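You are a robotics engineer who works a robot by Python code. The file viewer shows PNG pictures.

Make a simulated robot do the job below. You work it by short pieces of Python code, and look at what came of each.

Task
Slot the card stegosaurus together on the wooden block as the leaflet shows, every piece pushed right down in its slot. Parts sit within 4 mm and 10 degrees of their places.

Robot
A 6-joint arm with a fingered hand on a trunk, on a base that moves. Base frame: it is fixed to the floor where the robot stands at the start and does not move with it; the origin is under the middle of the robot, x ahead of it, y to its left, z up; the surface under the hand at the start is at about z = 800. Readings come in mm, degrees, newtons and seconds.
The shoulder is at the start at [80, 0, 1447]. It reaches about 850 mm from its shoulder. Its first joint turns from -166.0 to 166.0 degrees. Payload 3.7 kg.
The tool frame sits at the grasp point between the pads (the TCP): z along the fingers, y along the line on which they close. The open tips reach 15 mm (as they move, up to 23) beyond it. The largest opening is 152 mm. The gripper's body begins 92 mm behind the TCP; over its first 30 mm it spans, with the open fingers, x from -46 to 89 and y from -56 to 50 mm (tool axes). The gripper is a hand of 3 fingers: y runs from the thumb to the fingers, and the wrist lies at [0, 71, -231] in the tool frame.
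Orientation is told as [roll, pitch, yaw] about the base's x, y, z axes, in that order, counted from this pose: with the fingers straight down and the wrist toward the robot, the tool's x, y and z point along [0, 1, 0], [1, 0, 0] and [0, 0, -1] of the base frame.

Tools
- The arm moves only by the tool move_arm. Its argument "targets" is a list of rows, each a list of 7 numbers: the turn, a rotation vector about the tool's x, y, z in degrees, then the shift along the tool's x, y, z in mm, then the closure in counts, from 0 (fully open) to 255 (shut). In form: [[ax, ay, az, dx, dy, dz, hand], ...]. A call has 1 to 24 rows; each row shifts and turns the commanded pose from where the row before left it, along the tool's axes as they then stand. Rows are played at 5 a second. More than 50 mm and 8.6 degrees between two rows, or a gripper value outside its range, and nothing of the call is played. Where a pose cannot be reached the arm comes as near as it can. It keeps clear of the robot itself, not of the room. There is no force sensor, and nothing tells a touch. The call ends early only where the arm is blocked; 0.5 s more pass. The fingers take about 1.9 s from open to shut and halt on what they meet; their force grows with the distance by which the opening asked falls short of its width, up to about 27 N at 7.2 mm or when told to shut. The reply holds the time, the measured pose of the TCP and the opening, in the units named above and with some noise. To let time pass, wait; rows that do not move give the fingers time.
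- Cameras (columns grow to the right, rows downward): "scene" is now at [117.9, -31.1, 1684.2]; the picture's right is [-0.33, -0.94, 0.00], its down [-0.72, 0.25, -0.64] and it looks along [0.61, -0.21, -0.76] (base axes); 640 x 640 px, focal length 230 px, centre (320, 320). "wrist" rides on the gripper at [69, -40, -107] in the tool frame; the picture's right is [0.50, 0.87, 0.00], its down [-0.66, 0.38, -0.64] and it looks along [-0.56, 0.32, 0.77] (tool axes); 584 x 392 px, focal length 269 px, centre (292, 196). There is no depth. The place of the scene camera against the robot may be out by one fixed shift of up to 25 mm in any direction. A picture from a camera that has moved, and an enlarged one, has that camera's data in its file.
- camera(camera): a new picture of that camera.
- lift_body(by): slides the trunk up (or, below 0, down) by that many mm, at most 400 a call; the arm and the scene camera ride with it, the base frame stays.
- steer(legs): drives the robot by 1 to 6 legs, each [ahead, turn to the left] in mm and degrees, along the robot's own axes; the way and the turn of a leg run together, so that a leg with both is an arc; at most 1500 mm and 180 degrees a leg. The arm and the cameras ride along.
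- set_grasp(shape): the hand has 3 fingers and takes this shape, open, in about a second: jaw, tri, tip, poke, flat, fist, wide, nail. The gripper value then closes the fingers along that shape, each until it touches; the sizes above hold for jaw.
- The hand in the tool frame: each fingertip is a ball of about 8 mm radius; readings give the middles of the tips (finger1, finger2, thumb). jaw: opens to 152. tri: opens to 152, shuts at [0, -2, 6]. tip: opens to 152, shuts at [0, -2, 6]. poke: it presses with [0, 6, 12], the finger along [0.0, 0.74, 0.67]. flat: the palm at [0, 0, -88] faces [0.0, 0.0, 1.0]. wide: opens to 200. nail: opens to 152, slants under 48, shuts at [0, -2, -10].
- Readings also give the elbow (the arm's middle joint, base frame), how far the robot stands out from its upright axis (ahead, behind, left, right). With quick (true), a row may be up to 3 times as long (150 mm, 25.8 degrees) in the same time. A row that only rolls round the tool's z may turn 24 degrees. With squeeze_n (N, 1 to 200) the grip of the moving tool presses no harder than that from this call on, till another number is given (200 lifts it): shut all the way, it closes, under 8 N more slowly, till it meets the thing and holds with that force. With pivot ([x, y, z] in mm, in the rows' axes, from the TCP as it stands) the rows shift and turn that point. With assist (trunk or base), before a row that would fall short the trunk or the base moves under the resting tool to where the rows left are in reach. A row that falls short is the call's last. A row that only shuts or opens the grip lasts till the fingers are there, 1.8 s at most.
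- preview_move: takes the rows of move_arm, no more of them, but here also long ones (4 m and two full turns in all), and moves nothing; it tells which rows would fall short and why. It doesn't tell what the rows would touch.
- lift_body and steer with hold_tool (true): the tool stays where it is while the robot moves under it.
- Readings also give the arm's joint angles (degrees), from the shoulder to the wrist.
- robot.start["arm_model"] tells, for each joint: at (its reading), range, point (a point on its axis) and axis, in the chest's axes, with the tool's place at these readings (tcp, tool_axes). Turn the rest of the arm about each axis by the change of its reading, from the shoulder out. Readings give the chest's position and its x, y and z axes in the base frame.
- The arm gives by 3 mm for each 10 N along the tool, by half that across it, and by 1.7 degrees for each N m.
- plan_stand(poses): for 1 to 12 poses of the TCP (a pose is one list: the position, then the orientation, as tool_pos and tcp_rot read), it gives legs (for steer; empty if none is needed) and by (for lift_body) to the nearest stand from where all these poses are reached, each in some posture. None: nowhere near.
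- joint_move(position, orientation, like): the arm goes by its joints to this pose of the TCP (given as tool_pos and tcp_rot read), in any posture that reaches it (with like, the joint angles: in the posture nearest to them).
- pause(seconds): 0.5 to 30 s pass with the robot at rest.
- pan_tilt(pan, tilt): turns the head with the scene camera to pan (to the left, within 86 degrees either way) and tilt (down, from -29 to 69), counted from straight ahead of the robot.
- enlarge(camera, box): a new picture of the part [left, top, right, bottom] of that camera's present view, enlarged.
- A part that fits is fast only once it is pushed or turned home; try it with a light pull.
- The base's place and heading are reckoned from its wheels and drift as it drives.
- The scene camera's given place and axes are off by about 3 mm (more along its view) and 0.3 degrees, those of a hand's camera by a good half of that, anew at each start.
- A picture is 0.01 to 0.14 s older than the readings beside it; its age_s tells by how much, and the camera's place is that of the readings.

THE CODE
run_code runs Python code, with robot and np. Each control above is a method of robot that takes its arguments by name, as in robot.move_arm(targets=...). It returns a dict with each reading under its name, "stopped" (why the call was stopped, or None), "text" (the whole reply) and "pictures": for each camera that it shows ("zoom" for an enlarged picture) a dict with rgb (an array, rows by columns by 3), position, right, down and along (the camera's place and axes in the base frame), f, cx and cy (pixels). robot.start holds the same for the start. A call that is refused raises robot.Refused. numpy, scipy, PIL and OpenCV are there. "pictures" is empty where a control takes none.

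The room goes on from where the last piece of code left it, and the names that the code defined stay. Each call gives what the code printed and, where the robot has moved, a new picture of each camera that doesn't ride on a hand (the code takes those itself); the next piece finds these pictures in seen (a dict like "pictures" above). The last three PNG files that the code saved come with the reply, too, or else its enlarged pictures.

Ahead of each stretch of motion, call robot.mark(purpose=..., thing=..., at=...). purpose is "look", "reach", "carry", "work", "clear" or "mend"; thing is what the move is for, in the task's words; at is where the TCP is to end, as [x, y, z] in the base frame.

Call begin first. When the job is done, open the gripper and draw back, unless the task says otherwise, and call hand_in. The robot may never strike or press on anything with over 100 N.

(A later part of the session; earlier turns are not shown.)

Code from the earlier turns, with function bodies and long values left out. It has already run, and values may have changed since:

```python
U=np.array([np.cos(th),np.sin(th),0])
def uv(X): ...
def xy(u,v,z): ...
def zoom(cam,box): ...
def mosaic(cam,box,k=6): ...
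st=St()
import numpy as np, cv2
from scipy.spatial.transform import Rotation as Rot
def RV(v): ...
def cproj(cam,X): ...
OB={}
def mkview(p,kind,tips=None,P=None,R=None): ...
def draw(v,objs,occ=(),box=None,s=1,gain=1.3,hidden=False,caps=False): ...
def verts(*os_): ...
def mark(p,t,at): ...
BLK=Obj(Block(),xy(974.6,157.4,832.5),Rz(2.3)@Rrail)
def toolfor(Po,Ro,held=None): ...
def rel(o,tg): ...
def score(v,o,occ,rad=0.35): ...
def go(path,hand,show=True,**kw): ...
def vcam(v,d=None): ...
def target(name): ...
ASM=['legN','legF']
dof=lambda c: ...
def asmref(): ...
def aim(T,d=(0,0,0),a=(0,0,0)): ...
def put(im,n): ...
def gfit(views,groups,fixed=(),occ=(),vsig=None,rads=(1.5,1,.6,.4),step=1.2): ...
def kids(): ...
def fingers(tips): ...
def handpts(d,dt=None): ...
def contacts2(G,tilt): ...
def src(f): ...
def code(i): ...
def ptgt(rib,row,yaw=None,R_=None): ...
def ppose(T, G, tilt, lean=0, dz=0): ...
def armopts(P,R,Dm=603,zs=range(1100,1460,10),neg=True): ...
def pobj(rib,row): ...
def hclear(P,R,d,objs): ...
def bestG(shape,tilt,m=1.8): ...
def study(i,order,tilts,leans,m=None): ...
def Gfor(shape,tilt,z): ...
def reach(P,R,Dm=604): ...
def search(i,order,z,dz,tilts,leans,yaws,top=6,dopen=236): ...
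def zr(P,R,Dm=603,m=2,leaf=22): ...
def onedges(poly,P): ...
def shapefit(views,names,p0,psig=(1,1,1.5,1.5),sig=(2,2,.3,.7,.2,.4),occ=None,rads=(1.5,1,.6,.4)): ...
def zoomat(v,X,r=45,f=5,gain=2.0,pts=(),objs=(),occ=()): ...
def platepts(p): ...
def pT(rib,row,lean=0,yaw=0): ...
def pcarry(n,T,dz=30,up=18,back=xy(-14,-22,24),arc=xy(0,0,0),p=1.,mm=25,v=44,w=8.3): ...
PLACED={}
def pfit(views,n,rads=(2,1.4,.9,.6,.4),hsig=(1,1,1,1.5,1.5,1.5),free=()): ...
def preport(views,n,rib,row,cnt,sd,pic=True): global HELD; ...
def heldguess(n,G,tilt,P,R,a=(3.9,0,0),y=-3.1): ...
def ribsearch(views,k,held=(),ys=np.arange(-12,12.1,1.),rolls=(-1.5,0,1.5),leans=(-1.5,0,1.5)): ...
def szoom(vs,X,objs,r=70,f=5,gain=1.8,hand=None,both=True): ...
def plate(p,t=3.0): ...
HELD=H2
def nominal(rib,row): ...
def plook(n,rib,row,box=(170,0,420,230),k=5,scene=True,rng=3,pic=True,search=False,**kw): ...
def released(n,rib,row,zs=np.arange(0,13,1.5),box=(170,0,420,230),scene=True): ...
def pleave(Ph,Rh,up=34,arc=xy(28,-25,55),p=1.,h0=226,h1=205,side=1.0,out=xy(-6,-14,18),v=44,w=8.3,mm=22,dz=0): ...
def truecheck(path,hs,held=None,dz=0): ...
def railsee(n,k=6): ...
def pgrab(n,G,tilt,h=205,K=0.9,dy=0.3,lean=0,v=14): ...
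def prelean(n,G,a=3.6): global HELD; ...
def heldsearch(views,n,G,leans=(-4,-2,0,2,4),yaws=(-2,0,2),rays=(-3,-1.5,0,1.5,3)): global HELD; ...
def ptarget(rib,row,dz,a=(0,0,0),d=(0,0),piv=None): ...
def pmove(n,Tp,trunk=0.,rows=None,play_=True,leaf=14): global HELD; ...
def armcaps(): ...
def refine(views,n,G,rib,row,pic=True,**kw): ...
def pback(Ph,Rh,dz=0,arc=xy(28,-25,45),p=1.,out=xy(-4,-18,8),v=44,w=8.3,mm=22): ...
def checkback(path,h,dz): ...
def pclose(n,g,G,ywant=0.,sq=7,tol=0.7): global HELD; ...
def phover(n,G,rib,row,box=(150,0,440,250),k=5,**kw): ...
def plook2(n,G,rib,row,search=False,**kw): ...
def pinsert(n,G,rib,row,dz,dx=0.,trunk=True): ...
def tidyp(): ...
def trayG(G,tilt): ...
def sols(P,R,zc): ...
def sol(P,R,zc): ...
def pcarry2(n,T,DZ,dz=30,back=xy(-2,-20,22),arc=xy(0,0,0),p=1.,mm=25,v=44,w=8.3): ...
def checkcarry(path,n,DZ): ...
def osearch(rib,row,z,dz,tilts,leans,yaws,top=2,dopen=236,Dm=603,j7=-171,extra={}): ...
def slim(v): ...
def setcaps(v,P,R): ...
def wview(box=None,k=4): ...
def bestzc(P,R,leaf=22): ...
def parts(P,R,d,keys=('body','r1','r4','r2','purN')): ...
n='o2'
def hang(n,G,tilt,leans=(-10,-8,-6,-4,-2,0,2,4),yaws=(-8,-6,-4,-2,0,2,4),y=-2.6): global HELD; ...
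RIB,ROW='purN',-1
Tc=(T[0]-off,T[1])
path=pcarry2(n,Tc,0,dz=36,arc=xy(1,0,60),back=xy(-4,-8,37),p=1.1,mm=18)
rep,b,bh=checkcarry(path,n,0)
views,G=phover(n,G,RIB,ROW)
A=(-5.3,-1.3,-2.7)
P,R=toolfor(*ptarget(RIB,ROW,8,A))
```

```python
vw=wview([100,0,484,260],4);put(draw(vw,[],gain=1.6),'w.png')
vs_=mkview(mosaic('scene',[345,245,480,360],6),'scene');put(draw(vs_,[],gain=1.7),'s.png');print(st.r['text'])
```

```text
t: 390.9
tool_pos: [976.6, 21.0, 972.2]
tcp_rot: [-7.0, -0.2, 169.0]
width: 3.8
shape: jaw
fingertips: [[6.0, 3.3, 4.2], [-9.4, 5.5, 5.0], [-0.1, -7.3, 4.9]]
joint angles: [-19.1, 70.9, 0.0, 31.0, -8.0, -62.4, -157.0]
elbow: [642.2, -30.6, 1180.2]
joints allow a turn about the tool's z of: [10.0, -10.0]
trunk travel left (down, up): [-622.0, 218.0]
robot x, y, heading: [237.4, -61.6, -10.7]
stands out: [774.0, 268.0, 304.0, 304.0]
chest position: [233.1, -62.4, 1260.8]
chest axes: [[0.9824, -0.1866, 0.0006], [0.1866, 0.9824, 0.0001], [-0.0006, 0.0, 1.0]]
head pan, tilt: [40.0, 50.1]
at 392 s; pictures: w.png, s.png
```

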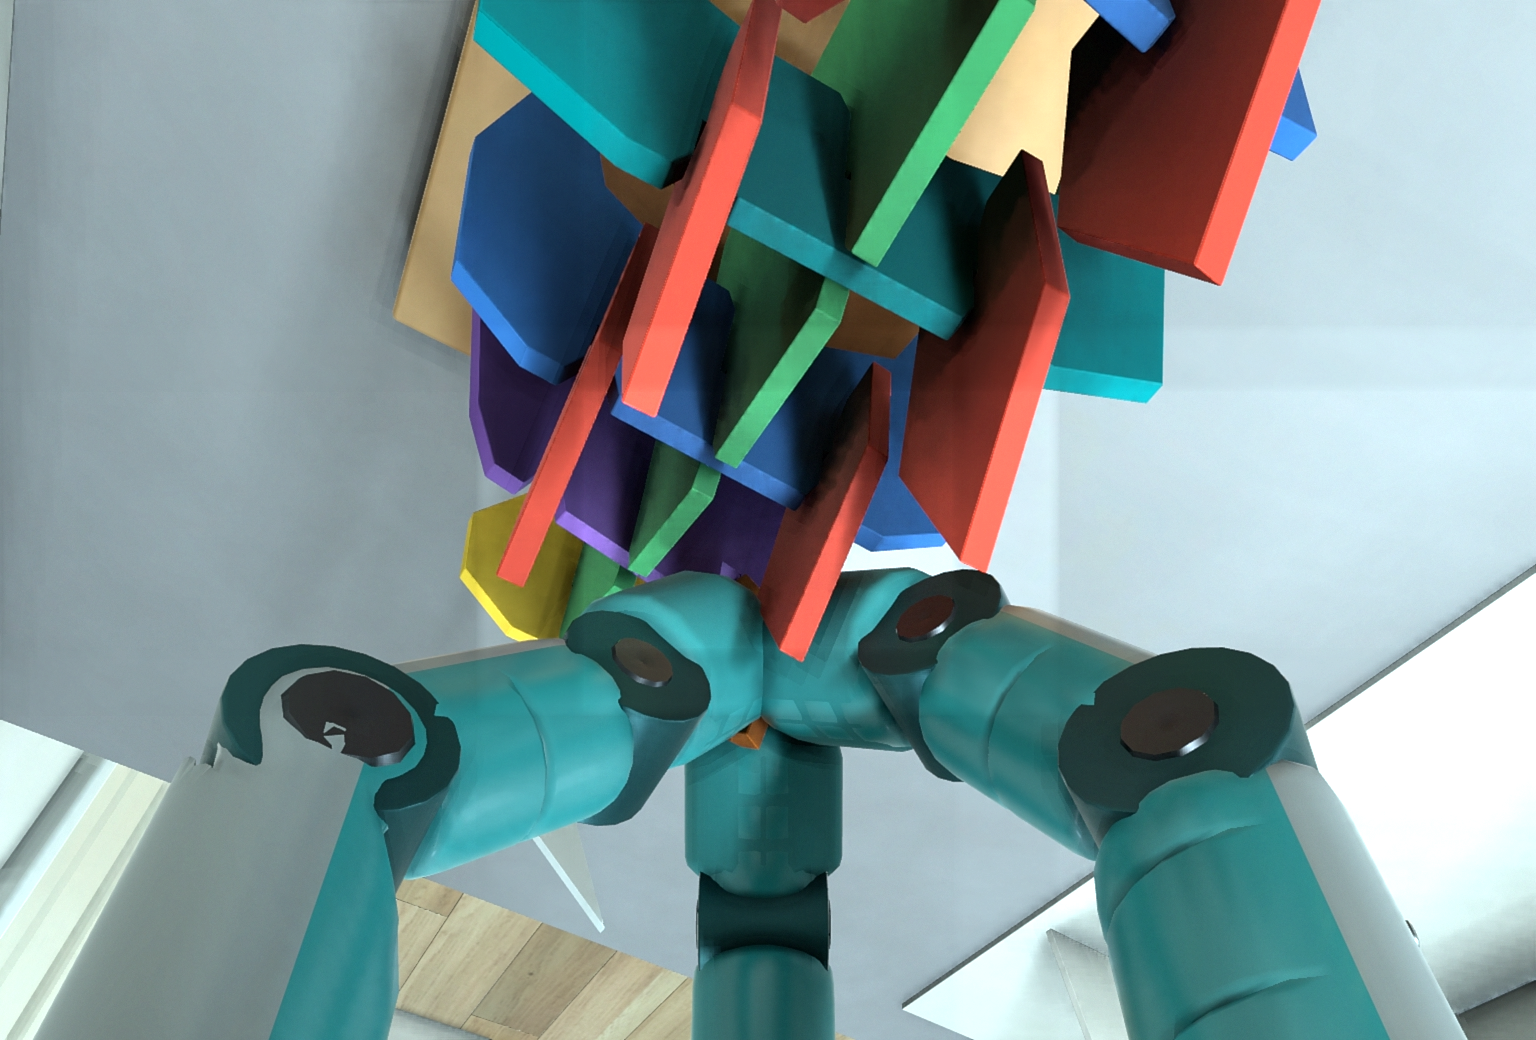

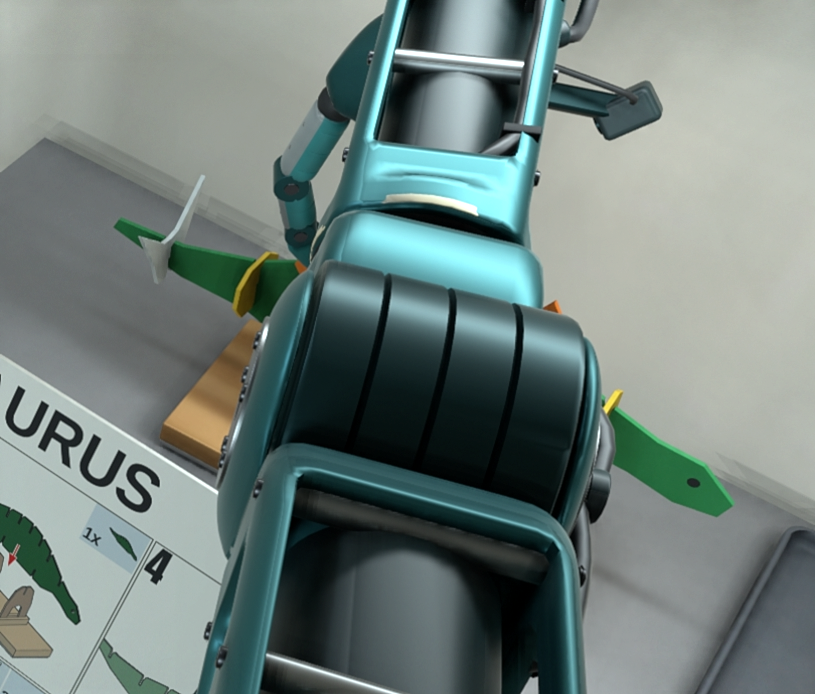

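```python
p=OB['body'].shape.p;print(p[(np.abs(np.abs(p[:,0])-45)<6)].round(1).tolist(),OB['legF'].shape.p.round(1).tolist())
# restore the assembly as it stood, then search the tilt about the rear leg
tidyp();b=OB['body'];b.P,b.R=b.P,b.R
K0=[(x,b.R.T@(x.P-b.P),b.R.T@x.R) for x in kids() if x is not b];B0=aim(target('body'),(0,0.2,0.1),(-0.3,0,-0.6))
def setbody(pitch,roll=0,yaw=0,d=(0,0,0),piv=(45,0,0)):
    R=B0[1]@RV([roll,pitch,yaw]);c=B0[0]+B0[1]@(np.array(piv,float)+d);b.P,b.R=c-R@np.array(piv,float),R
    for x,p_,R_ in K0: x.P,x.R=b.P+b.R@p_,b.R@R_
vw['e']=np.zeros(6);allo=list(asmref().values());res=[]
for pitch in np.arange(0,16,1.):
    for dx in (-3,0,3):
      for roll in (-2,0,2):
        setbody(pitch,roll,d=(dx,0,0));res.append((sum(score(vw,OB[k],allo,1.5) for k in ('r1','r2','r5','teal','body')),pitch,dx,roll))
res.sort(reverse=True);print(res[:6])
```

```text
[[-48.4, -18.0], [-46.8, -14.0], [-46.8, 0.0], [-43.2, 0.0], [-43.2, -14.0], [-41.6, -18.0], [41.6, -18.0], [43.2, -14.0], [43.2, 0.0], [46.8, 0.0], [46.8, -14.0], [48.4, -18.0]] [[0.0, -26.0], [15.0, -32.0], [22.0, -70.0], [42.0, -70.0], [40.0, -25.0], [28.0, 8.0], [12.0, 18.0], [3.4, 18.0], [1.8, 14.0], [1.8, 0.0], [-1.8, 0.0], [-1.8, 14.0], [-3.4, 18.0], [-12.0, 18.0], [-28.0, 8.0], [-40.0, -25.0], [-42.0, -70.0], [-22.0, -70.0], [-15.0, -32.0]]
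[(21.921195374776712, np.float64(9.0), 0, 0), (21.224502322285602, np.float64(8.0), 3, -2), (20.83929821392577, np.float64(11.0), -3, 0), (20.515137208413044, np.float64(7.0), 3, -2), (20.41279887088924, np.float64(7.0), 3, 0), (19.48371436731795, np.float64(12.0), -3, 0)]
at 392 s; pictures: none, as the robot has not moved
```

```python
setbody(9)
r=robot.camera(camera='wrist')
im=r['pictures']['wrist']['rgb']
put(cv2.resize(im,None,fx=2,fy=2,interpolation=cv2.INTER_CUBIC),'a.png')
put(draw(vw,[OB[k] for k in ASM],gain=1.5),'b.png')
put(vw['img'],'c.png')
print(r['text'])
```

```text
Traceback (most recent call last):
  File "code319", line 6, in <module>
    put(vw['img'],'c.png')
    ~~~^^^^^^^^^^^^^^^^^^^
  File "code165", line 6, in put
    _put(im,n)
    ~~~~^^^^^^
  File "code18", line 20, in put
    def put(im,n): Image.fromarray(im).save(n)
                   ~~~~~~~~~~~~~~~^^^^
TypeError: Cannot handle this data type: (1, 1, 3), <f4
at 392 s; pictures: a.png, b.png
```

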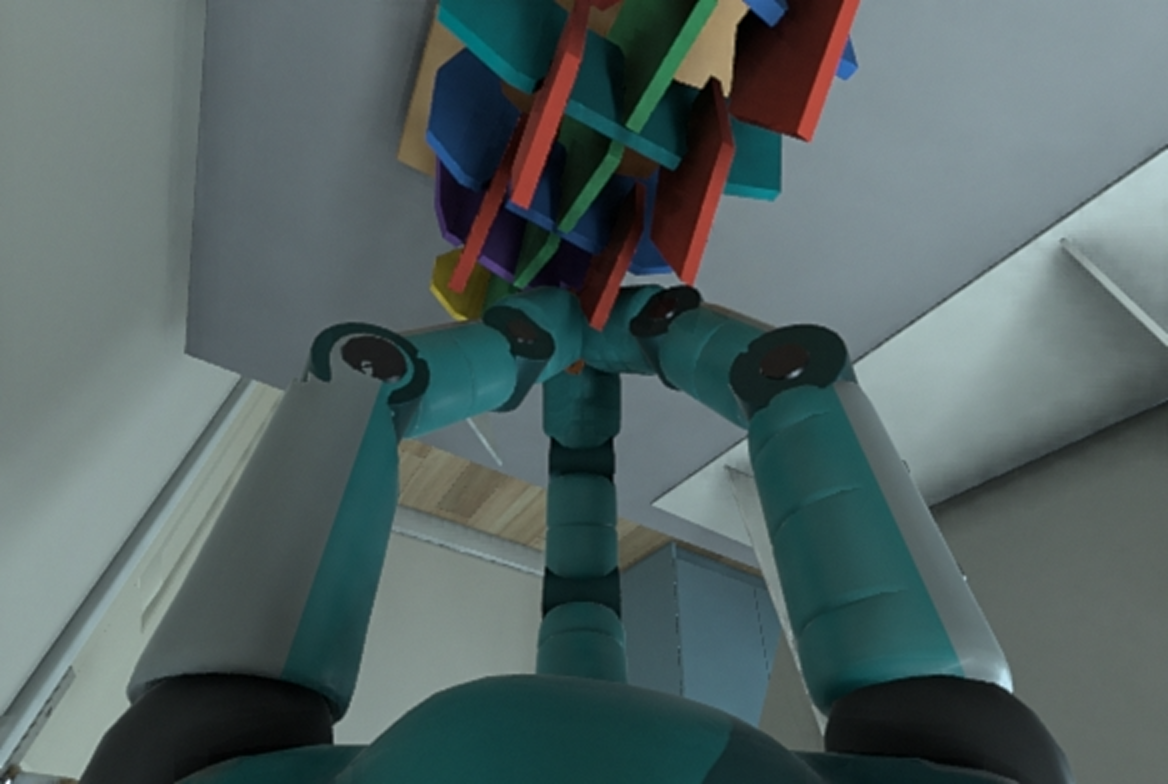

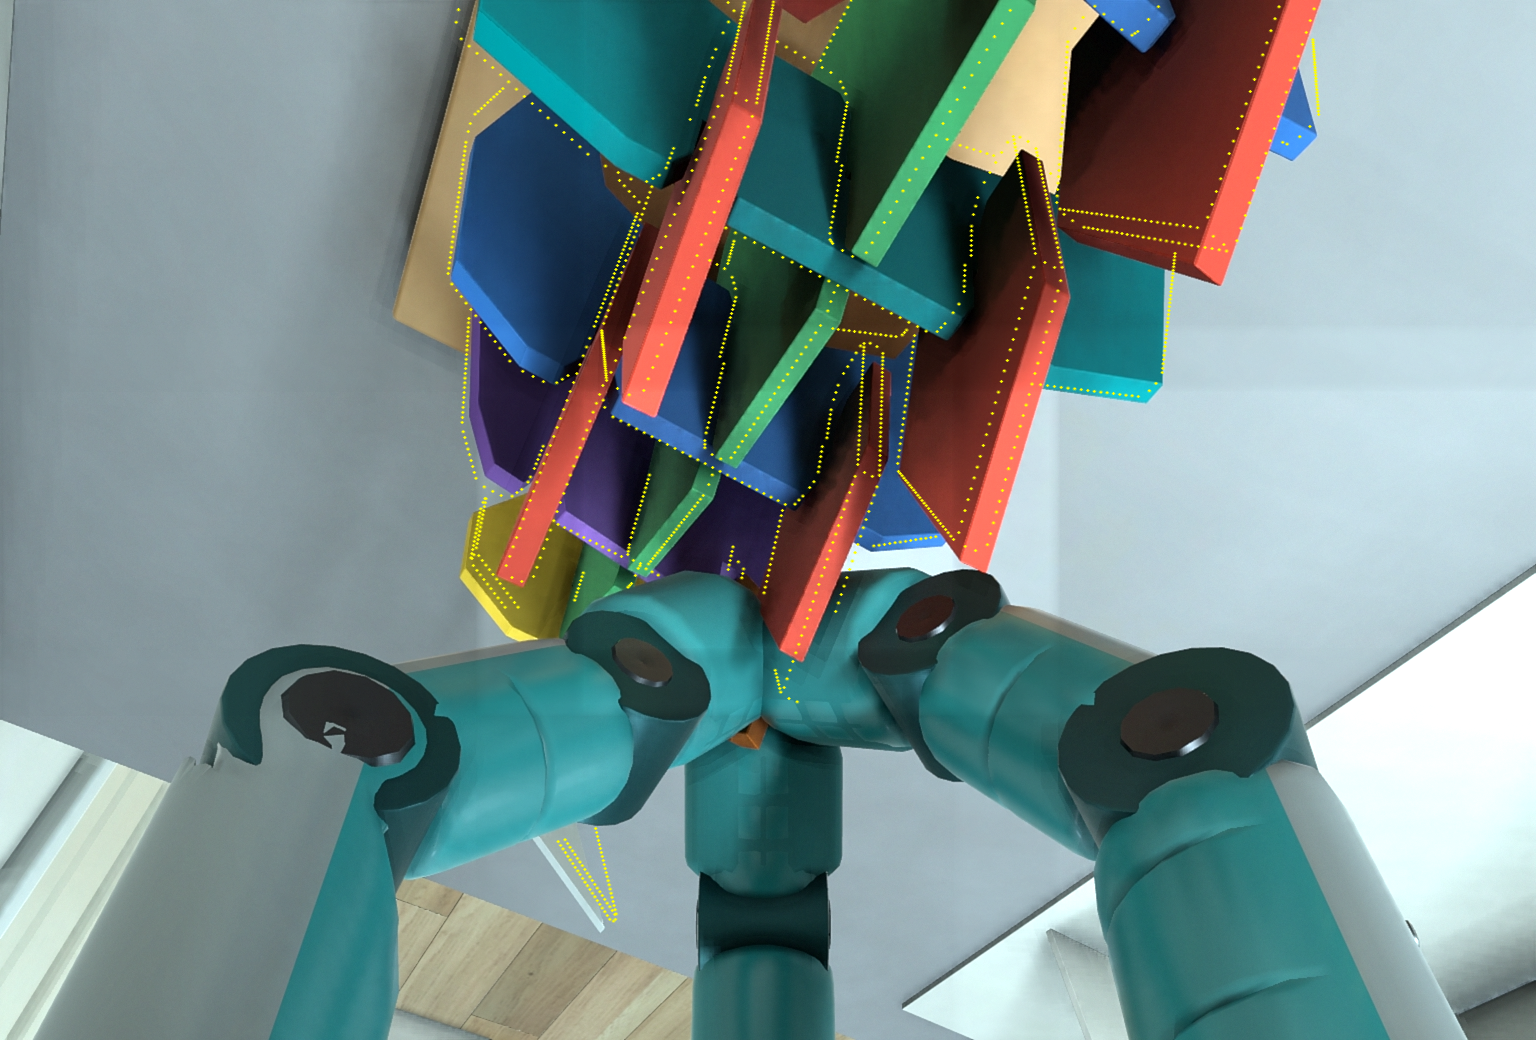

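```python
b=OB['body'];print([k for k in ASM]);print(vw.get('e'),vs_.get('e'))
allo=[OB[k] for k in ASM]
res=[]
for pitch in (7,8,9,10,11):
  for dx in (-2,0,2):
    setbody(pitch,d=(dx,0,0));e0=vw.get('e',np.zeros(6)).copy();e1=vs_.get('e',np.zeros(6)).copy()
    y,sd,cnt=gfit([vw,vs_],[(kids(),b.P.copy(),b.R.copy(),[2,1,2,1.5,2,1])],fixed=[BLK,OB['legN'],OB['legF']],vsig=[[2,2,2,.5,.5,.5],[4,4,3,.3,.3,.5]],rads=(2,1.3,.8,.5))
    res.append((cnt[0],pitch,dx,b.P.copy(),b.R.copy(),vw['e'].copy(),vs_['e'].copy()));vw['e']=e0;vs_['e']=e1
    print(pitch,dx,cnt,np.degrees(Rot.from_matrix(B0[1].T@b.R).as_rotvec()).round(1),(B0[1].T@(b.P+b.R@[45,0,0]-B0[0])-[45,0,0]).round(1))
    if pitch>=9 and dx==0 and False: break
```

```text
['legN', 'legF', 'body', 'teal', 'blueF', 'blueN', 'purN', 'purF', 'yelN', 'spike', 'yelF', 'r1', 'r4', 'r2', 'r5', 'r3', 'r6', 'o4', 'o3']
[0. 0. 0. 0. 0. 0.] None
7 -2 (490, 720) [0.1 6.5 0.3] [-0.8  0.9  1.4]
7 0 (619, 902) [ 0.1  6.8 -0.5] [-0.   0.5 -0.2]
7 2 (708, 1017) [ 0.5  7.4 -0.3] [1.6 0.9 1.2]
8 -2 (332, 533) [ 0.5  7.9 -0.2] [-1.4  0.7  1.2]
8 0 (698, 984) [ 1.   7.5 -0.5] [0.  1.5 1.3]
8 2 (679, 962) [ 0.6  7.4 -0.4] [1.3 1.2 1.3]
9 -2 (492, 708) [ 0.6  8.6 -0.6] [-0.9  0.4 -0.1]
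9 0 (592, 871) [ 1.2  8.1 -0.5] [-0.3  1.1  0.6]
9 2 (258, 475) [-0.3  8.9 -0.1] [ 2.2  0.5 -0.7]
10 -2 (482, 733) [ 0.9  9.2 -0.5] [-1.4  0.6  0.2]
10 0 (516, 782) [ 0.9  9.5 -0.6] [-1.1  0.3  1. ]
10 2 (271, 447) [ 1.2 10.3  0.1] [ 1.3  1.5 -0.2]
11 -2 (460, 692) [ 0.9 10.6 -0.3] [-1.3  0.9  1.3]
11 0 (368, 560) [ 1.1 10.5 -0.1] [-0.6  1.1  2.2]
11 2 (297, 455) [ 1.4 11.   0.2] [1.2 1.7 0.5]
at 392 s; pictures: none, as the robot has not moved
```

```python
res.sort(key=lambda x:-x[0]);_,_,_,P_,R_,e0,e1=res[0]
b.P,b.R=P_.copy(),R_.copy()
for x,p_,Rr in K0: x.P,x.R=b.P+b.R@p_,b.R@Rr
vw['e']=e0.copy();vs_['e']=e1.copy()
for it in range(2):
    groups=[([OB[k]],OB[k].P.copy(),OB[k].R.copy(),[.5,.5,.5,2,2,2.5]) for k in PLACED if k in ASM]
    groups+=[([OB[k]]+[OB[p] for p,q in PLACED.items() if q[0]==k and p in ASM],OB[k].P.copy(),OB[k].R.copy(),[.3,.3,.3,1,1,2]) for k in ('purN','blueN','teal','blueF','purF')]
    groups+=[(kids(),b.P.copy(),b.R.copy(),[1.5,1,1.5,1,1.5,1])]
    y,sd,cnt=gfit([vw,vs_],groups,fixed=[BLK,OB['legN'],OB['legF']],vsig=[[2,2,2,.5,.5,.5],[4,4,3,.3,.3,.5]],rads=(1.6,1.1,.7,.5))
    print(cnt,np.degrees(Rot.from_matrix(B0[1].T@b.R).as_rotvec()).round(1),(B0[1].T@(b.P+b.R@[45,0,0]-B0[0])-[45,0,0]).round(1),vw['e'].round(1),vs_['e'].round(1))
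put(draw(vw,allo,gain=1.5),'b.png')
print(vs_['img'].shape)
put(np.vstack([draw(vs_,[],gain=1.8,s=1.5),draw(vs_,allo,gain=1.8,s=1.5)]),'c.png')
```

```text
(1271, 1459) [-1.6  6.9 -0.7] [1.8 0.1 1.2] [-1.1 -0.8  1.   0.  -0.1  0.1] [ 0.2  0.1  2.6 -0.3  0.1  0.4]
(1551, 1666) [-2.1  6.6 -0.6] [2.1 0.1 1.4] [-2.1 -1.2  0.9  0.2 -0.3  0. ] [-0.5 -0.6  4.  -0.3  0.1  0.5]
(694, 815, 3)
at 392 s; pictures: b.png, c.png
```

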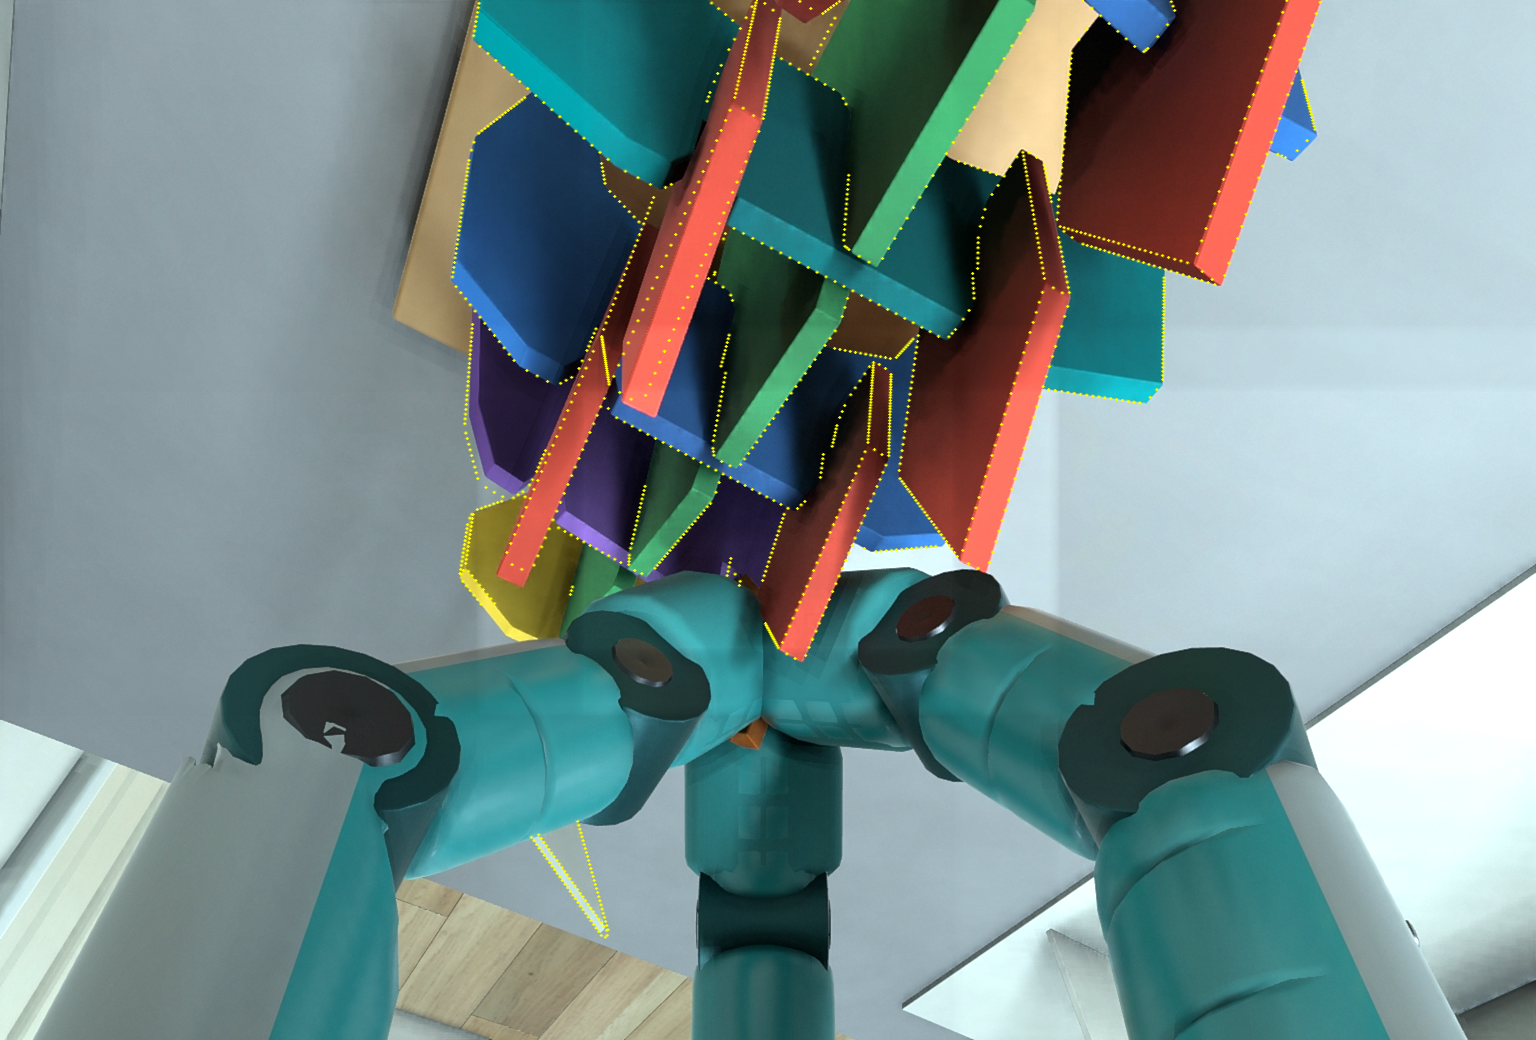

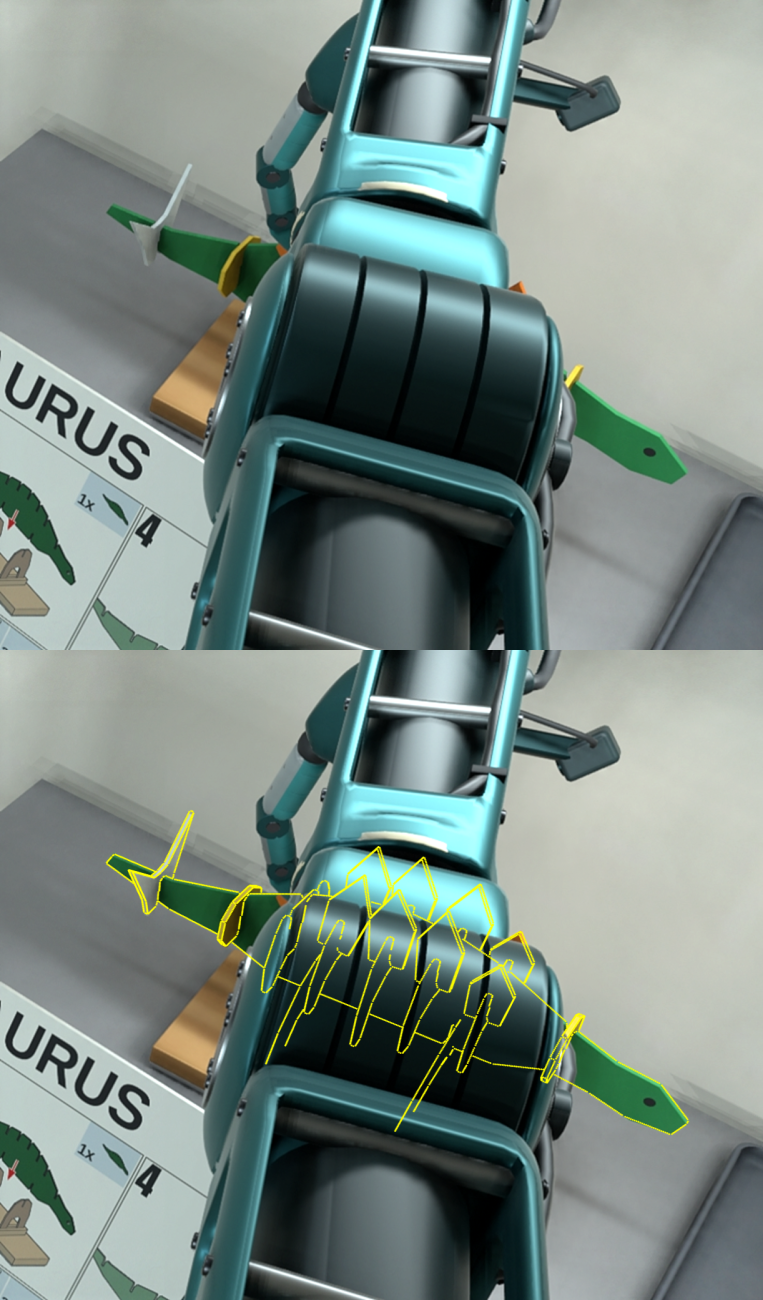

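```python
TIP=dict((k,(OB[k].P.copy(),OB[k].R.copy())) for k in ASM)
z1=zoom('wrist',[292-49,130,292+48,195])
print(z1['rgb'].shape)
c=cproj(vcam(vs_),st.P);print(c, vs_['f'],vs_['cx'],vs_['cy'])
# base pixel of the TCP in the scene picture
pb=(c-[vs_['cx'],vs_['cy']])*230.5/vs_['f']+320;print(pb)
z2=zoom('scene',[int(pb[0])-60,int(pb[1])-50,int(pb[0])+46,int(pb[1])+56])
put(cv2.resize(np.clip(z1['rgb']*2.2,0,255).astype(np.uint8),None,fx=2,fy=2,interpolation=cv2.INTER_CUBIC),'a.png')
put(cv2.resize(np.clip(z2['rgb']*1.8,0,255).astype(np.uint8),None,fx=1.6,fy=1.6,interpolation=cv2.INTER_CUBIC),'b.png')
print(OB['o2'].shape.p.round(1));print(HELD, G)
print(OB['purN'].shape.p.round(1))
```

```text
(392, 584, 3)
[349.   244.83] 1391.9 -150.9 452.8
[402.78 285.56]
[[  1.8   0. ]
 [  1.8  -7.9]
 [  3.4 -11.9]
 [ 10.  -11.9]
 [ 12.   11.4]
 [  0.   30.1]
 [-12.   11.4]
 [-10.  -11.9]
 [ -3.4 -11.9]
 [ -1.8  -7.9]
 [ -1.8   0. ]]
(array([ 2.13, -3.76, 29.66]), array([[-1.  , -0.01, -0.09],
       [-0.02,  1.  ,  0.1 ],
       [ 0.09,  0.1 , -0.99]])) (np.float64(-1.8464569460757034), np.float64(24.36302908252156))
[[  1.8   0. ]
 [  1.8 -16. ]
 [  3.4 -20. ]
 [ 12.2 -20. ]
 [ 18.  -28. ]
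 [ 24.  -38. ]
 [ 32.  -38. ]
 [ 35.  -16.7]
 [ 29.    7. ]
 [ 24.   16. ]
 [ 19.4  16. ]
 [ 17.8  12. ]
 [ 17.8   5. ]
 [ 14.2   5. ]
 [ 14.2  12. ]
 [ 12.6  16. ]
 [-12.6  16. ]
 [-14.2  12. ]
 [-14.2   5. ]
 [-17.8   5. ]
 [-17.8  12. ]
 [-19.4  16. ]
 [-24.   16. ]
 [-29.    7. ]
 [-35.  -16.7]
 [-32.  -38. ]
 [-24.  -38. ]
 [-18.  -28. ]
 [-12.2 -20. ]
 [ -3.4 -20. ]
 [ -1.8 -16. ]
 [ -1.8   0. ]]
at 392 s; pictures: a.png, b.png
```

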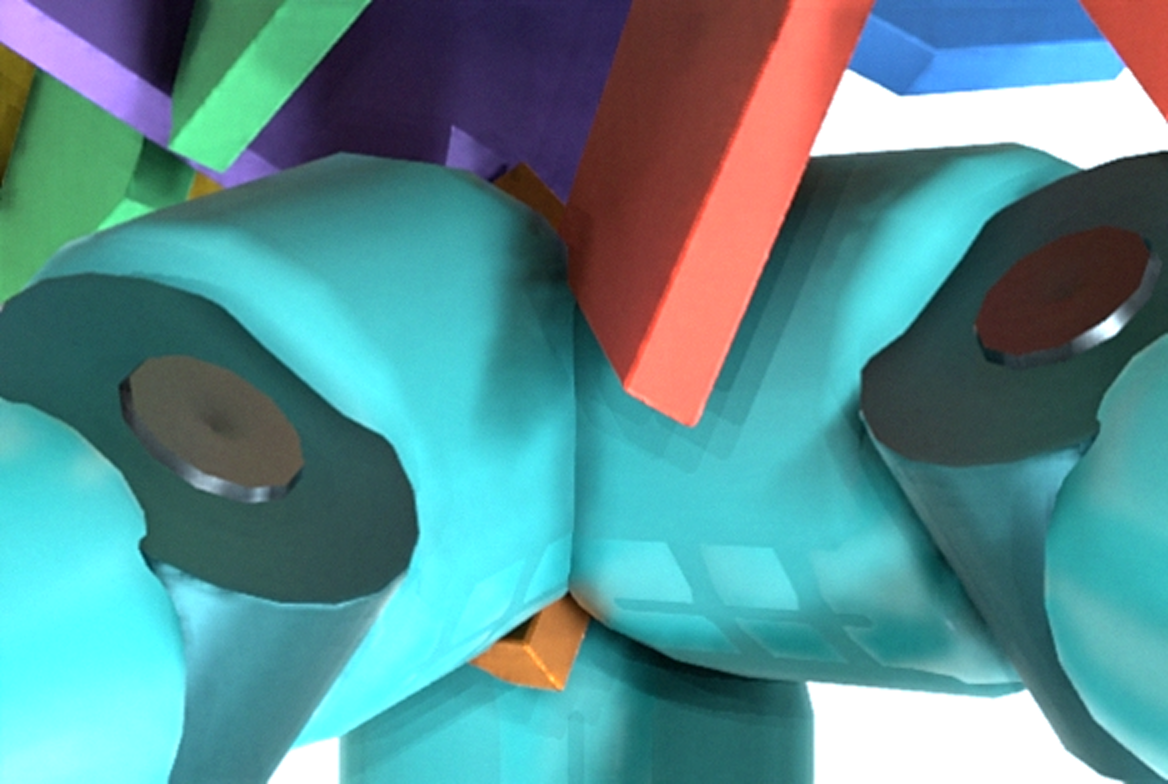

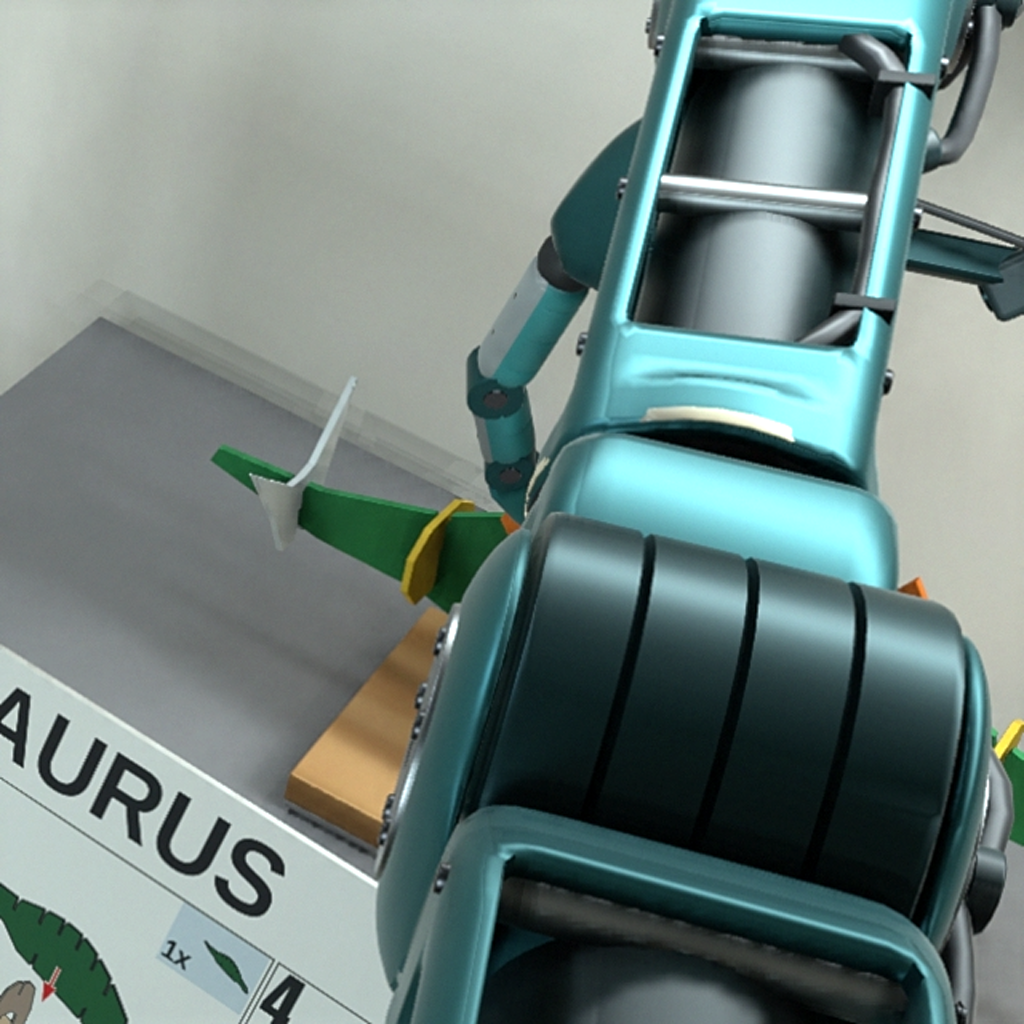

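```python
from scipy.optimize import least_squares
v1=mkview(z1,'wrist',st.r['fingertips']);v2=mkview(z2,'scene',st.r['fingertips'],st.P,st.R)
print(st.r['fingertips'])
v2['e']=vs_['e'].copy()
# tool pose from the wrist picture, corrected by the fit
c1=vcam(v1);v1e=dict(v1);v1e['e']=vw['e'].copy();c1e=vcam(v1e)
dR=c1e[1]@c1[1].T;TPe=c1e[0]+dR@(v1['TP']-c1[0]);TRe=dR@v1['TR']
print('tool',uv(TPe),uv(st.P))
big=cv2.resize(np.clip(z1['rgb'][280:370,210:320]*2.2,0,255).astype(np.uint8),None,fx=8,fy=8,interpolation=cv2.INTER_CUBIC)
big2=cv2.resize(np.clip(z1['rgb'][50:140,200:310]*3.2,0,255).astype(np.uint8),None,fx=8,fy=8,interpolation=cv2.INTER_CUBIC)
put(np.hstack([big,big2]),'a.png')
put(cv2.resize(np.clip(z2['rgb'][290:360,280:350]*1.8,0,255).astype(np.uint8),None,fx=10,fy=10,interpolation=cv2.INTER_CUBIC),'b.png')
```

```text
[[6.0, 3.3, 4.2], [-9.4, 5.5, 5.0], [-0.1, -7.3, 4.9]]
tool [949.41 223.18 973.77] [950.21 222.68 973.98]
at 392 s; pictures: a.png, b.png
```

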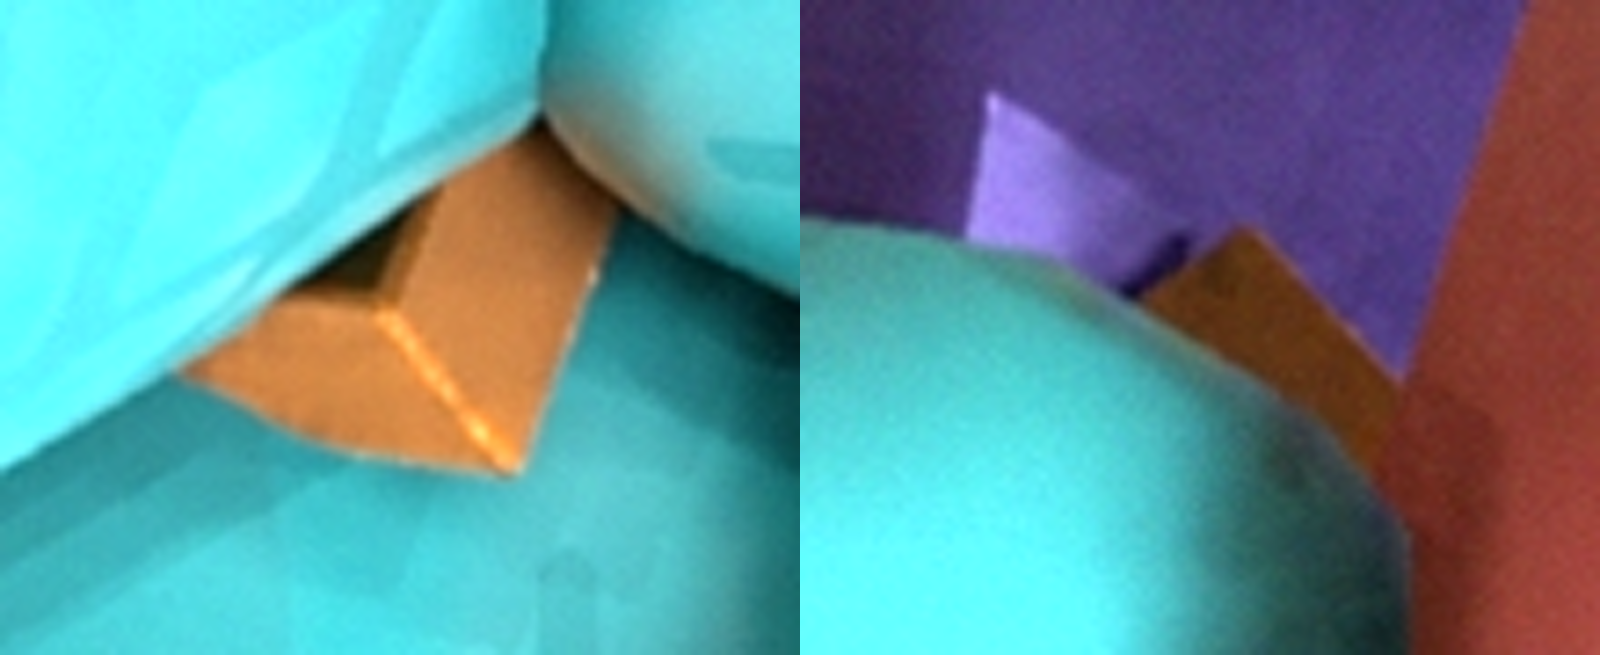

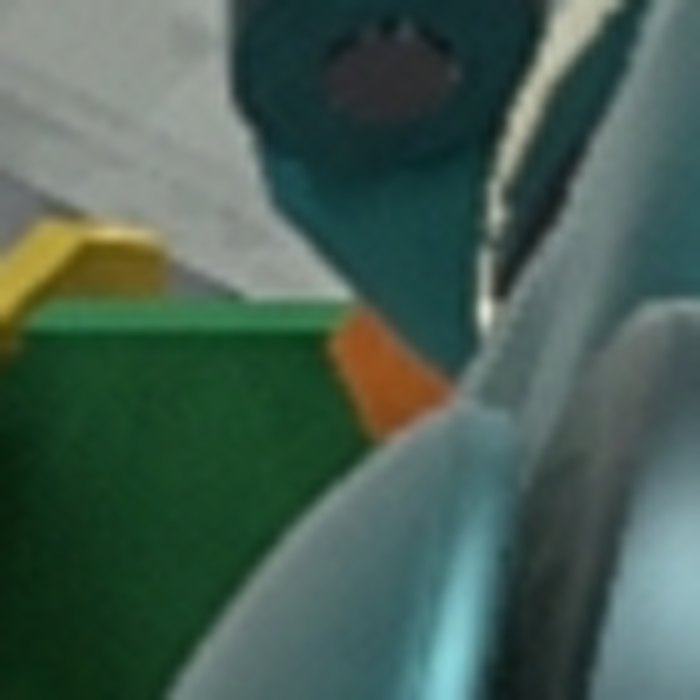

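```python
o=OB['o2'];pp=o.shape.p;c1=vcam(v1e);c2=vcam(v2)
V=[(i,s) for i in (3,4,6,7,2,8) for s in (-1.41,1.41)]
P3=lambda i,s:np.array([pp[i,0],s,pp[i,1]])
Ph0=TPe+TRe@HELD[0];Rh0=TRe@HELD[1];pv=np.array([G[0],0,G[1]]);c0=Ph0+Rh0@pv
def pose(x):
    R=Rh0@RV([0,x[4],0])@RV([x[3],0,x[5]]);return c0+TRe@x[:3]-R@pv,R
def ldist(cam,A,B,q):
    a,b_=cproj(cam,A),cproj(cam,B);t=(b_-a)/np.linalg.norm(b_-a);return t[0]*(q[1]-a[1])-t[1]*(q[0]-a[0])
out=[]
for sA in (-1.41,1.41):
 for side in (4,6):
  for C in V:
   for S in [v_ for v_ in V if v_[0] in (3,4,6,7) and v_[0]!=C[0]]:
    def f(x):
        P,R=pose(x);W=lambda p:P+R@p
        r=list((cproj(c1,W(P3(5,sA)))-[257.25,318.1])/2)+list((cproj(c1,W(P3(5,-sA)))-[275,339.4])/2)
        r+=[ldist(c1,W(P3(5,-sA)),W(P3(side,-sA)),(287.5,306.3))/2,ldist(c1,W(P3(5,-sA)),W(P3(10-side,-sA)),(251.3,336.5))/2]
        r+=list((cproj(c1,W(P3(*C)))-[256.3,78.1])/2)+list((cproj(c2,W(P3(*S)))-[313,324.5])/4)
        r+=[x[0]/8,x[1]/2,x[2]/8,x[3]/15,x[5]/15]
        return np.array(r)
    best=min((least_squares(f,[0,0,0,0,a0,0],max_nfev=25) for a0 in (-40,40)),key=lambda s:s.cost)
    out.append((best.cost,sA,side,C,S,best.x))
out.sort(key=lambda x:x[0])
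for t in out[:8]: print(round(t[0],1),t[1:5],t[5].round(1))
o.P,o.R=pose(out[0][5]);print('rel to slot',rel(o,ptgt('purN',-1)))
v1e['caps']=[];v2['caps']=[]
a=draw(v1e,[o,OB['purN']],gain=2.2,s=2,hidden=True);put(a,'a.png')
put(draw(v2,[o,OB['purN'],OB['r1']],gain=1.8,box=(240,240,440,440),s=4,hidden=True),'b.png')
```

```text
2.2 (-1.41, 6, (7, 1.41), (3, 1.41)) [ -4.1   0.9   1.   -3.  -19.  -23.8]
2.3 (-1.41, 6, (7, -1.41), (3, -1.41)) [ -4.7   1.5   1.8   0.3 -19.6 -24.7]
2.4 (-1.41, 6, (7, -1.41), (3, 1.41)) [ -3.9   1.    0.5   0.3 -19.8 -25.7]
2.7 (-1.41, 6, (7, 1.41), (3, -1.41)) [ -5.    1.4   2.4  -3.  -18.7 -22.7]
10.5 (-1.41, 6, (8, -1.41), (3, 1.41)) [ -2.1   0.7  -1.2   4.4 -10.9 -22.6]
10.8 (-1.41, 6, (7, -1.41), (4, 1.41)) [ -9.9   4.3   9.8   0.3 -17.9 -19.2]
11.1 (-1.41, 6, (8, 1.41), (3, 1.41)) [ -2.6   0.8  -0.2   0.5  -9.8 -23. ]
11.2 (-1.41, 6, (8, -1.41), (3, -1.41)) [ -2.9   1.1   0.    4.3 -10.6 -21.1]
rel to slot (array([-0.11, -2.93, 18.48]), array([ -3.5 , -27.62, -25.01]))
at 392 s; pictures: a.png, b.png
```

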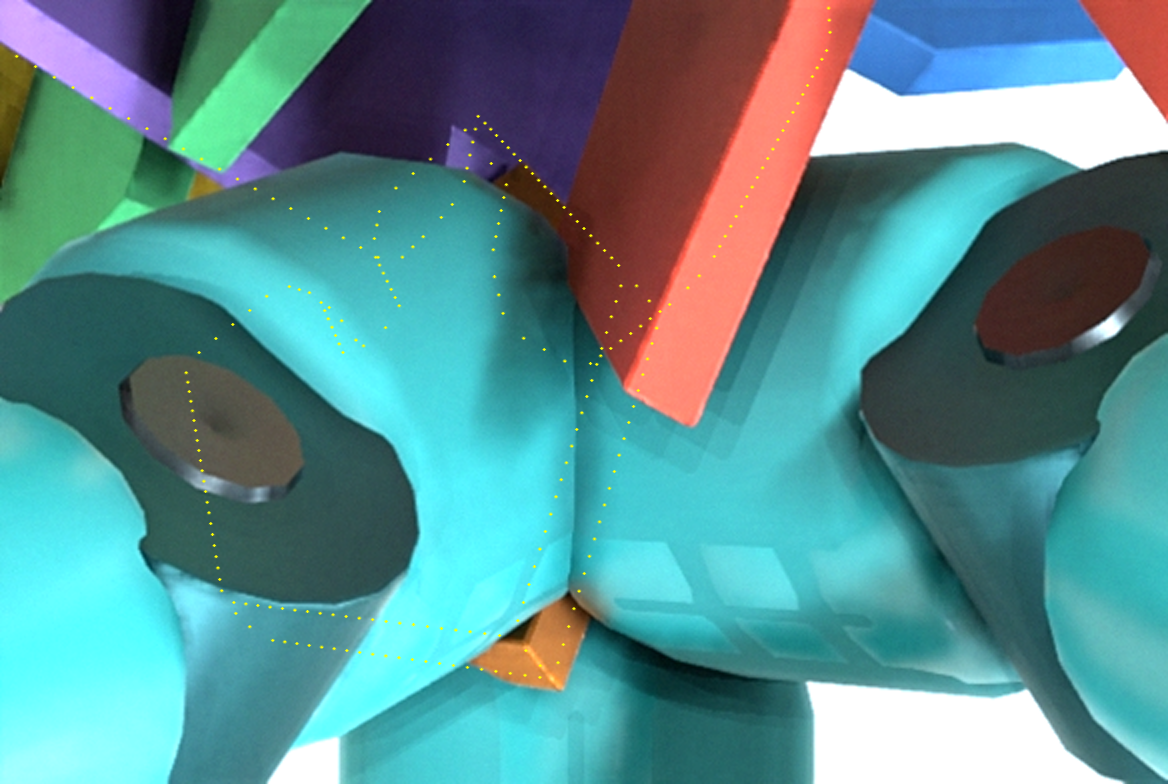

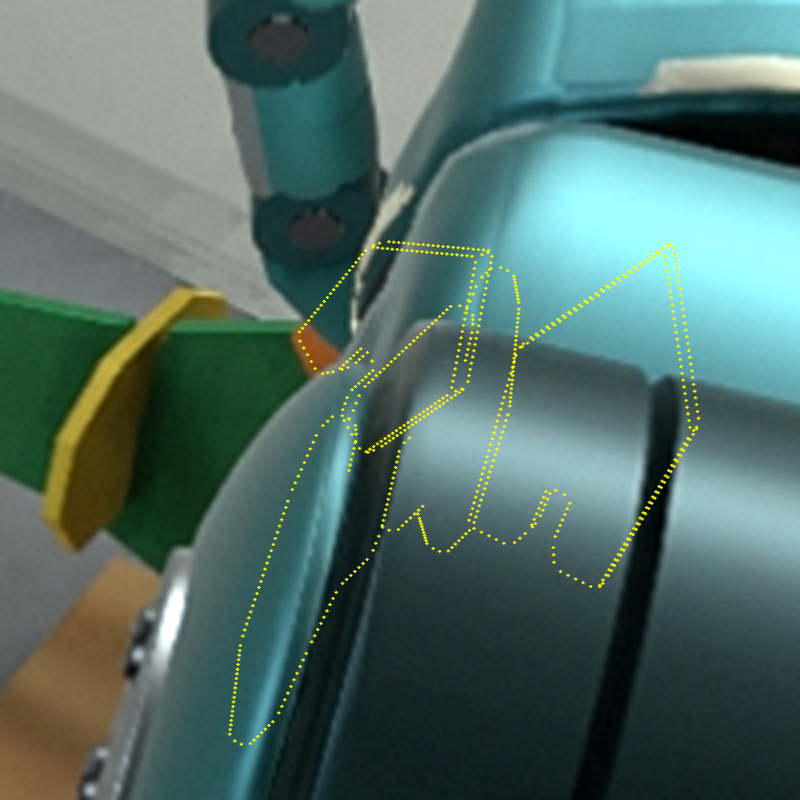

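```python
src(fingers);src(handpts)
tips=st.r['fingertips']
def fpts(tips):
    X=[];r_=[];lab=[]
    for i,(A,B,r0) in enumerate(fingers(tips)):
        for s in np.linspace(0,1,9): X.append(A+(B-A)*s);r_.append(r0);lab.append((i,round(s,2)))
    return np.array(X),np.array(r_),lab
X,rs_,lab=fpts(tips);Xw=TPe+X@TRe.T
for k in ['o2','r1','r4','purN','body','blueN','yelN']:
    ob=OB[k];dd=ob.shape.sdf3((Xw-ob.P)@ob.R)-rs_
    print(k,[(round(float(dd[j*27:(j+1)*27].min()),1),lab[j*27+int(dd[j*27:(j+1)*27].argmin())]) for j in range(3)])
print('tips in plate frame',((TPe+np.array(tips)@TRe.T-o.P)@o.R).round(1))
print('purN in body',(b.R.T@(OB['purN'].P-b.P)).round(1),'legs',[(B0[1].T@(OB[k].P-B0[0])).round(1) for k in ('legN','legF')])
vv=verts(o);print(((vv-OB['purN'].P)@OB['purN'].R).round(1)[[2,3,7,8,9]]);print(OB['purN'].shape.sdf3((vv-OB['purN'].P)@OB['purN'].R).round(1))
print('body x',uv(b.R[:,0]),'rib x',uv(OB['purN'].R[:,0]),'plate x',uv(o.R[:,0]),'tool',uv(st.R[:,0]),uv(st.R[:,1]),uv(st.R[:,2]))
```

```text
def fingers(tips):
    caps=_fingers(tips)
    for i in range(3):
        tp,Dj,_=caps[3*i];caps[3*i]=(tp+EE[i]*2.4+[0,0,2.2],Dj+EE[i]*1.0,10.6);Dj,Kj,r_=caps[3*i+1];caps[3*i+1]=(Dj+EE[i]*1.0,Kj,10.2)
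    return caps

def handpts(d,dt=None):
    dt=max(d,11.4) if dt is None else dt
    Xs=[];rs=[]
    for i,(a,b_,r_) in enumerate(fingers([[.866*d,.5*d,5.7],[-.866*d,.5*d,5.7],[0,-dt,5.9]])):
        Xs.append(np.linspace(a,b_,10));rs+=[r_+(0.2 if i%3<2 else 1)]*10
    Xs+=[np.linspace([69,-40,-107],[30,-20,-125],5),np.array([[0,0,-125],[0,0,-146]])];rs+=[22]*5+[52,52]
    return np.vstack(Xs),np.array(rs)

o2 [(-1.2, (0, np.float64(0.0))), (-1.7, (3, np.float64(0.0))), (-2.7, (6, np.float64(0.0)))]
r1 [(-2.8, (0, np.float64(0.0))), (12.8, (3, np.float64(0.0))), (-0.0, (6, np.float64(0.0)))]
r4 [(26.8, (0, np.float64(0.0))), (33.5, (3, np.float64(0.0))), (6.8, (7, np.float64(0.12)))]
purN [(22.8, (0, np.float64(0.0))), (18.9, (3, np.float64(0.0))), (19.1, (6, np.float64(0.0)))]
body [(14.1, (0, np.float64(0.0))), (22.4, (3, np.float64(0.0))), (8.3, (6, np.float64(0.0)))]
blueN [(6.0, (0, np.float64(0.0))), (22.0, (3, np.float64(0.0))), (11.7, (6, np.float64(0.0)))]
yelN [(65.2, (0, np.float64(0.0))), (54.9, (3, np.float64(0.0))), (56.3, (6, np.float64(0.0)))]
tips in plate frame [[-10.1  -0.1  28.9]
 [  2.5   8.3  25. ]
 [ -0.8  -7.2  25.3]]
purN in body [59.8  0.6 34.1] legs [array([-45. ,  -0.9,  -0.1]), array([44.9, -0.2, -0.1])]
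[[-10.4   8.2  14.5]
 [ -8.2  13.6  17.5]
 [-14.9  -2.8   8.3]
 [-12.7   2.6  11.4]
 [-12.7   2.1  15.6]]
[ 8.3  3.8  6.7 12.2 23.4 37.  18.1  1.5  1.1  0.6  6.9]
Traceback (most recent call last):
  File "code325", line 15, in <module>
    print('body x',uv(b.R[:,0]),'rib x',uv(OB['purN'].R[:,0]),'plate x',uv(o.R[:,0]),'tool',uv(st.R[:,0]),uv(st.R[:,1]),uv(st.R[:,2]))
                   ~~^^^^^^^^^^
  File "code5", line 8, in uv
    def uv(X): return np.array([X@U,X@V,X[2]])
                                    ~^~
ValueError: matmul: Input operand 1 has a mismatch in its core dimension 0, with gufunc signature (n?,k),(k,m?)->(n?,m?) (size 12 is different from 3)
at 392 s; pictures: none, as the robot has not moved
```

```python
V=np.array([-U[1],U[0],0.]);print(U,V,uv(st.P))
import types,dis
names={'res','allo','c','X','P3','pose','ldist','out','f','C','S','pp','pv','c0','c1','c2','v1','v2','lab','vv','tips','y','sd','cnt','a','big','side','sA','best','t','z1','z2','dR','Rr','R_','P_','e0','e1','groups','im','r','pitch','dx','fpts','rs_','TIP','x','p_','Xw','dd','ob','pb','Ph0','Rh0','big2','c1e','v1e'}
def gl(co):
    s={i.argval for i in dis.get_instructions(co) if i.opname in('LOAD_GLOBAL',)}
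    for k in co.co_consts:
        if isinstance(k,types.CodeType): s|=gl(k)
    return s
for k_,f_ in list(globals().items()):
    if isinstance(f_,types.FunctionType) and f_.__code__.co_filename.startswith('code'):
        u_=gl(f_.__code__)&names
        if u_: print(k_,f_.__code__.co_filename,u_)
    if isinstance(f_,type):
        for m_,g_ in vars(f_).items():
            if isinstance(g_,types.FunctionType) and g_.__code__.co_filename.startswith('code'):
                u_=gl(g_.__code__)&names
                if u_: print(k_,m_,u_)
print('body x',uv(b.R[:,0]),'rib x',uv(OB['purN'].R[:,0]),'plate x',uv(o.R[:,0]),'tool',uv(st.R[:,0]),uv(st.R[:,1]),uv(st.R[:,2]))
```

```text
[ 0.98 -0.21  0.  ] [0.21 0.98 0.  ] [950.21 222.68 973.98]
f code324 {'C', 'c2', 'sA', 'side', 'pose', 'P3', 'c1', 'ldist', 'S'}
P3 code324 {'pp'}
pose code324 {'Rh0', 'pv', 'c0'}
body x [-0.03  0.99 -0.11] rib x [ 1.   -0.04  0.  ] plate x [0.37 0.85 0.38] tool [ 0.02 -0.99 -0.12] [-1.   -0.02  0.  ] [-0.01  0.12 -0.99]
at 392 s; pictures: none, as the robot has not moved
```

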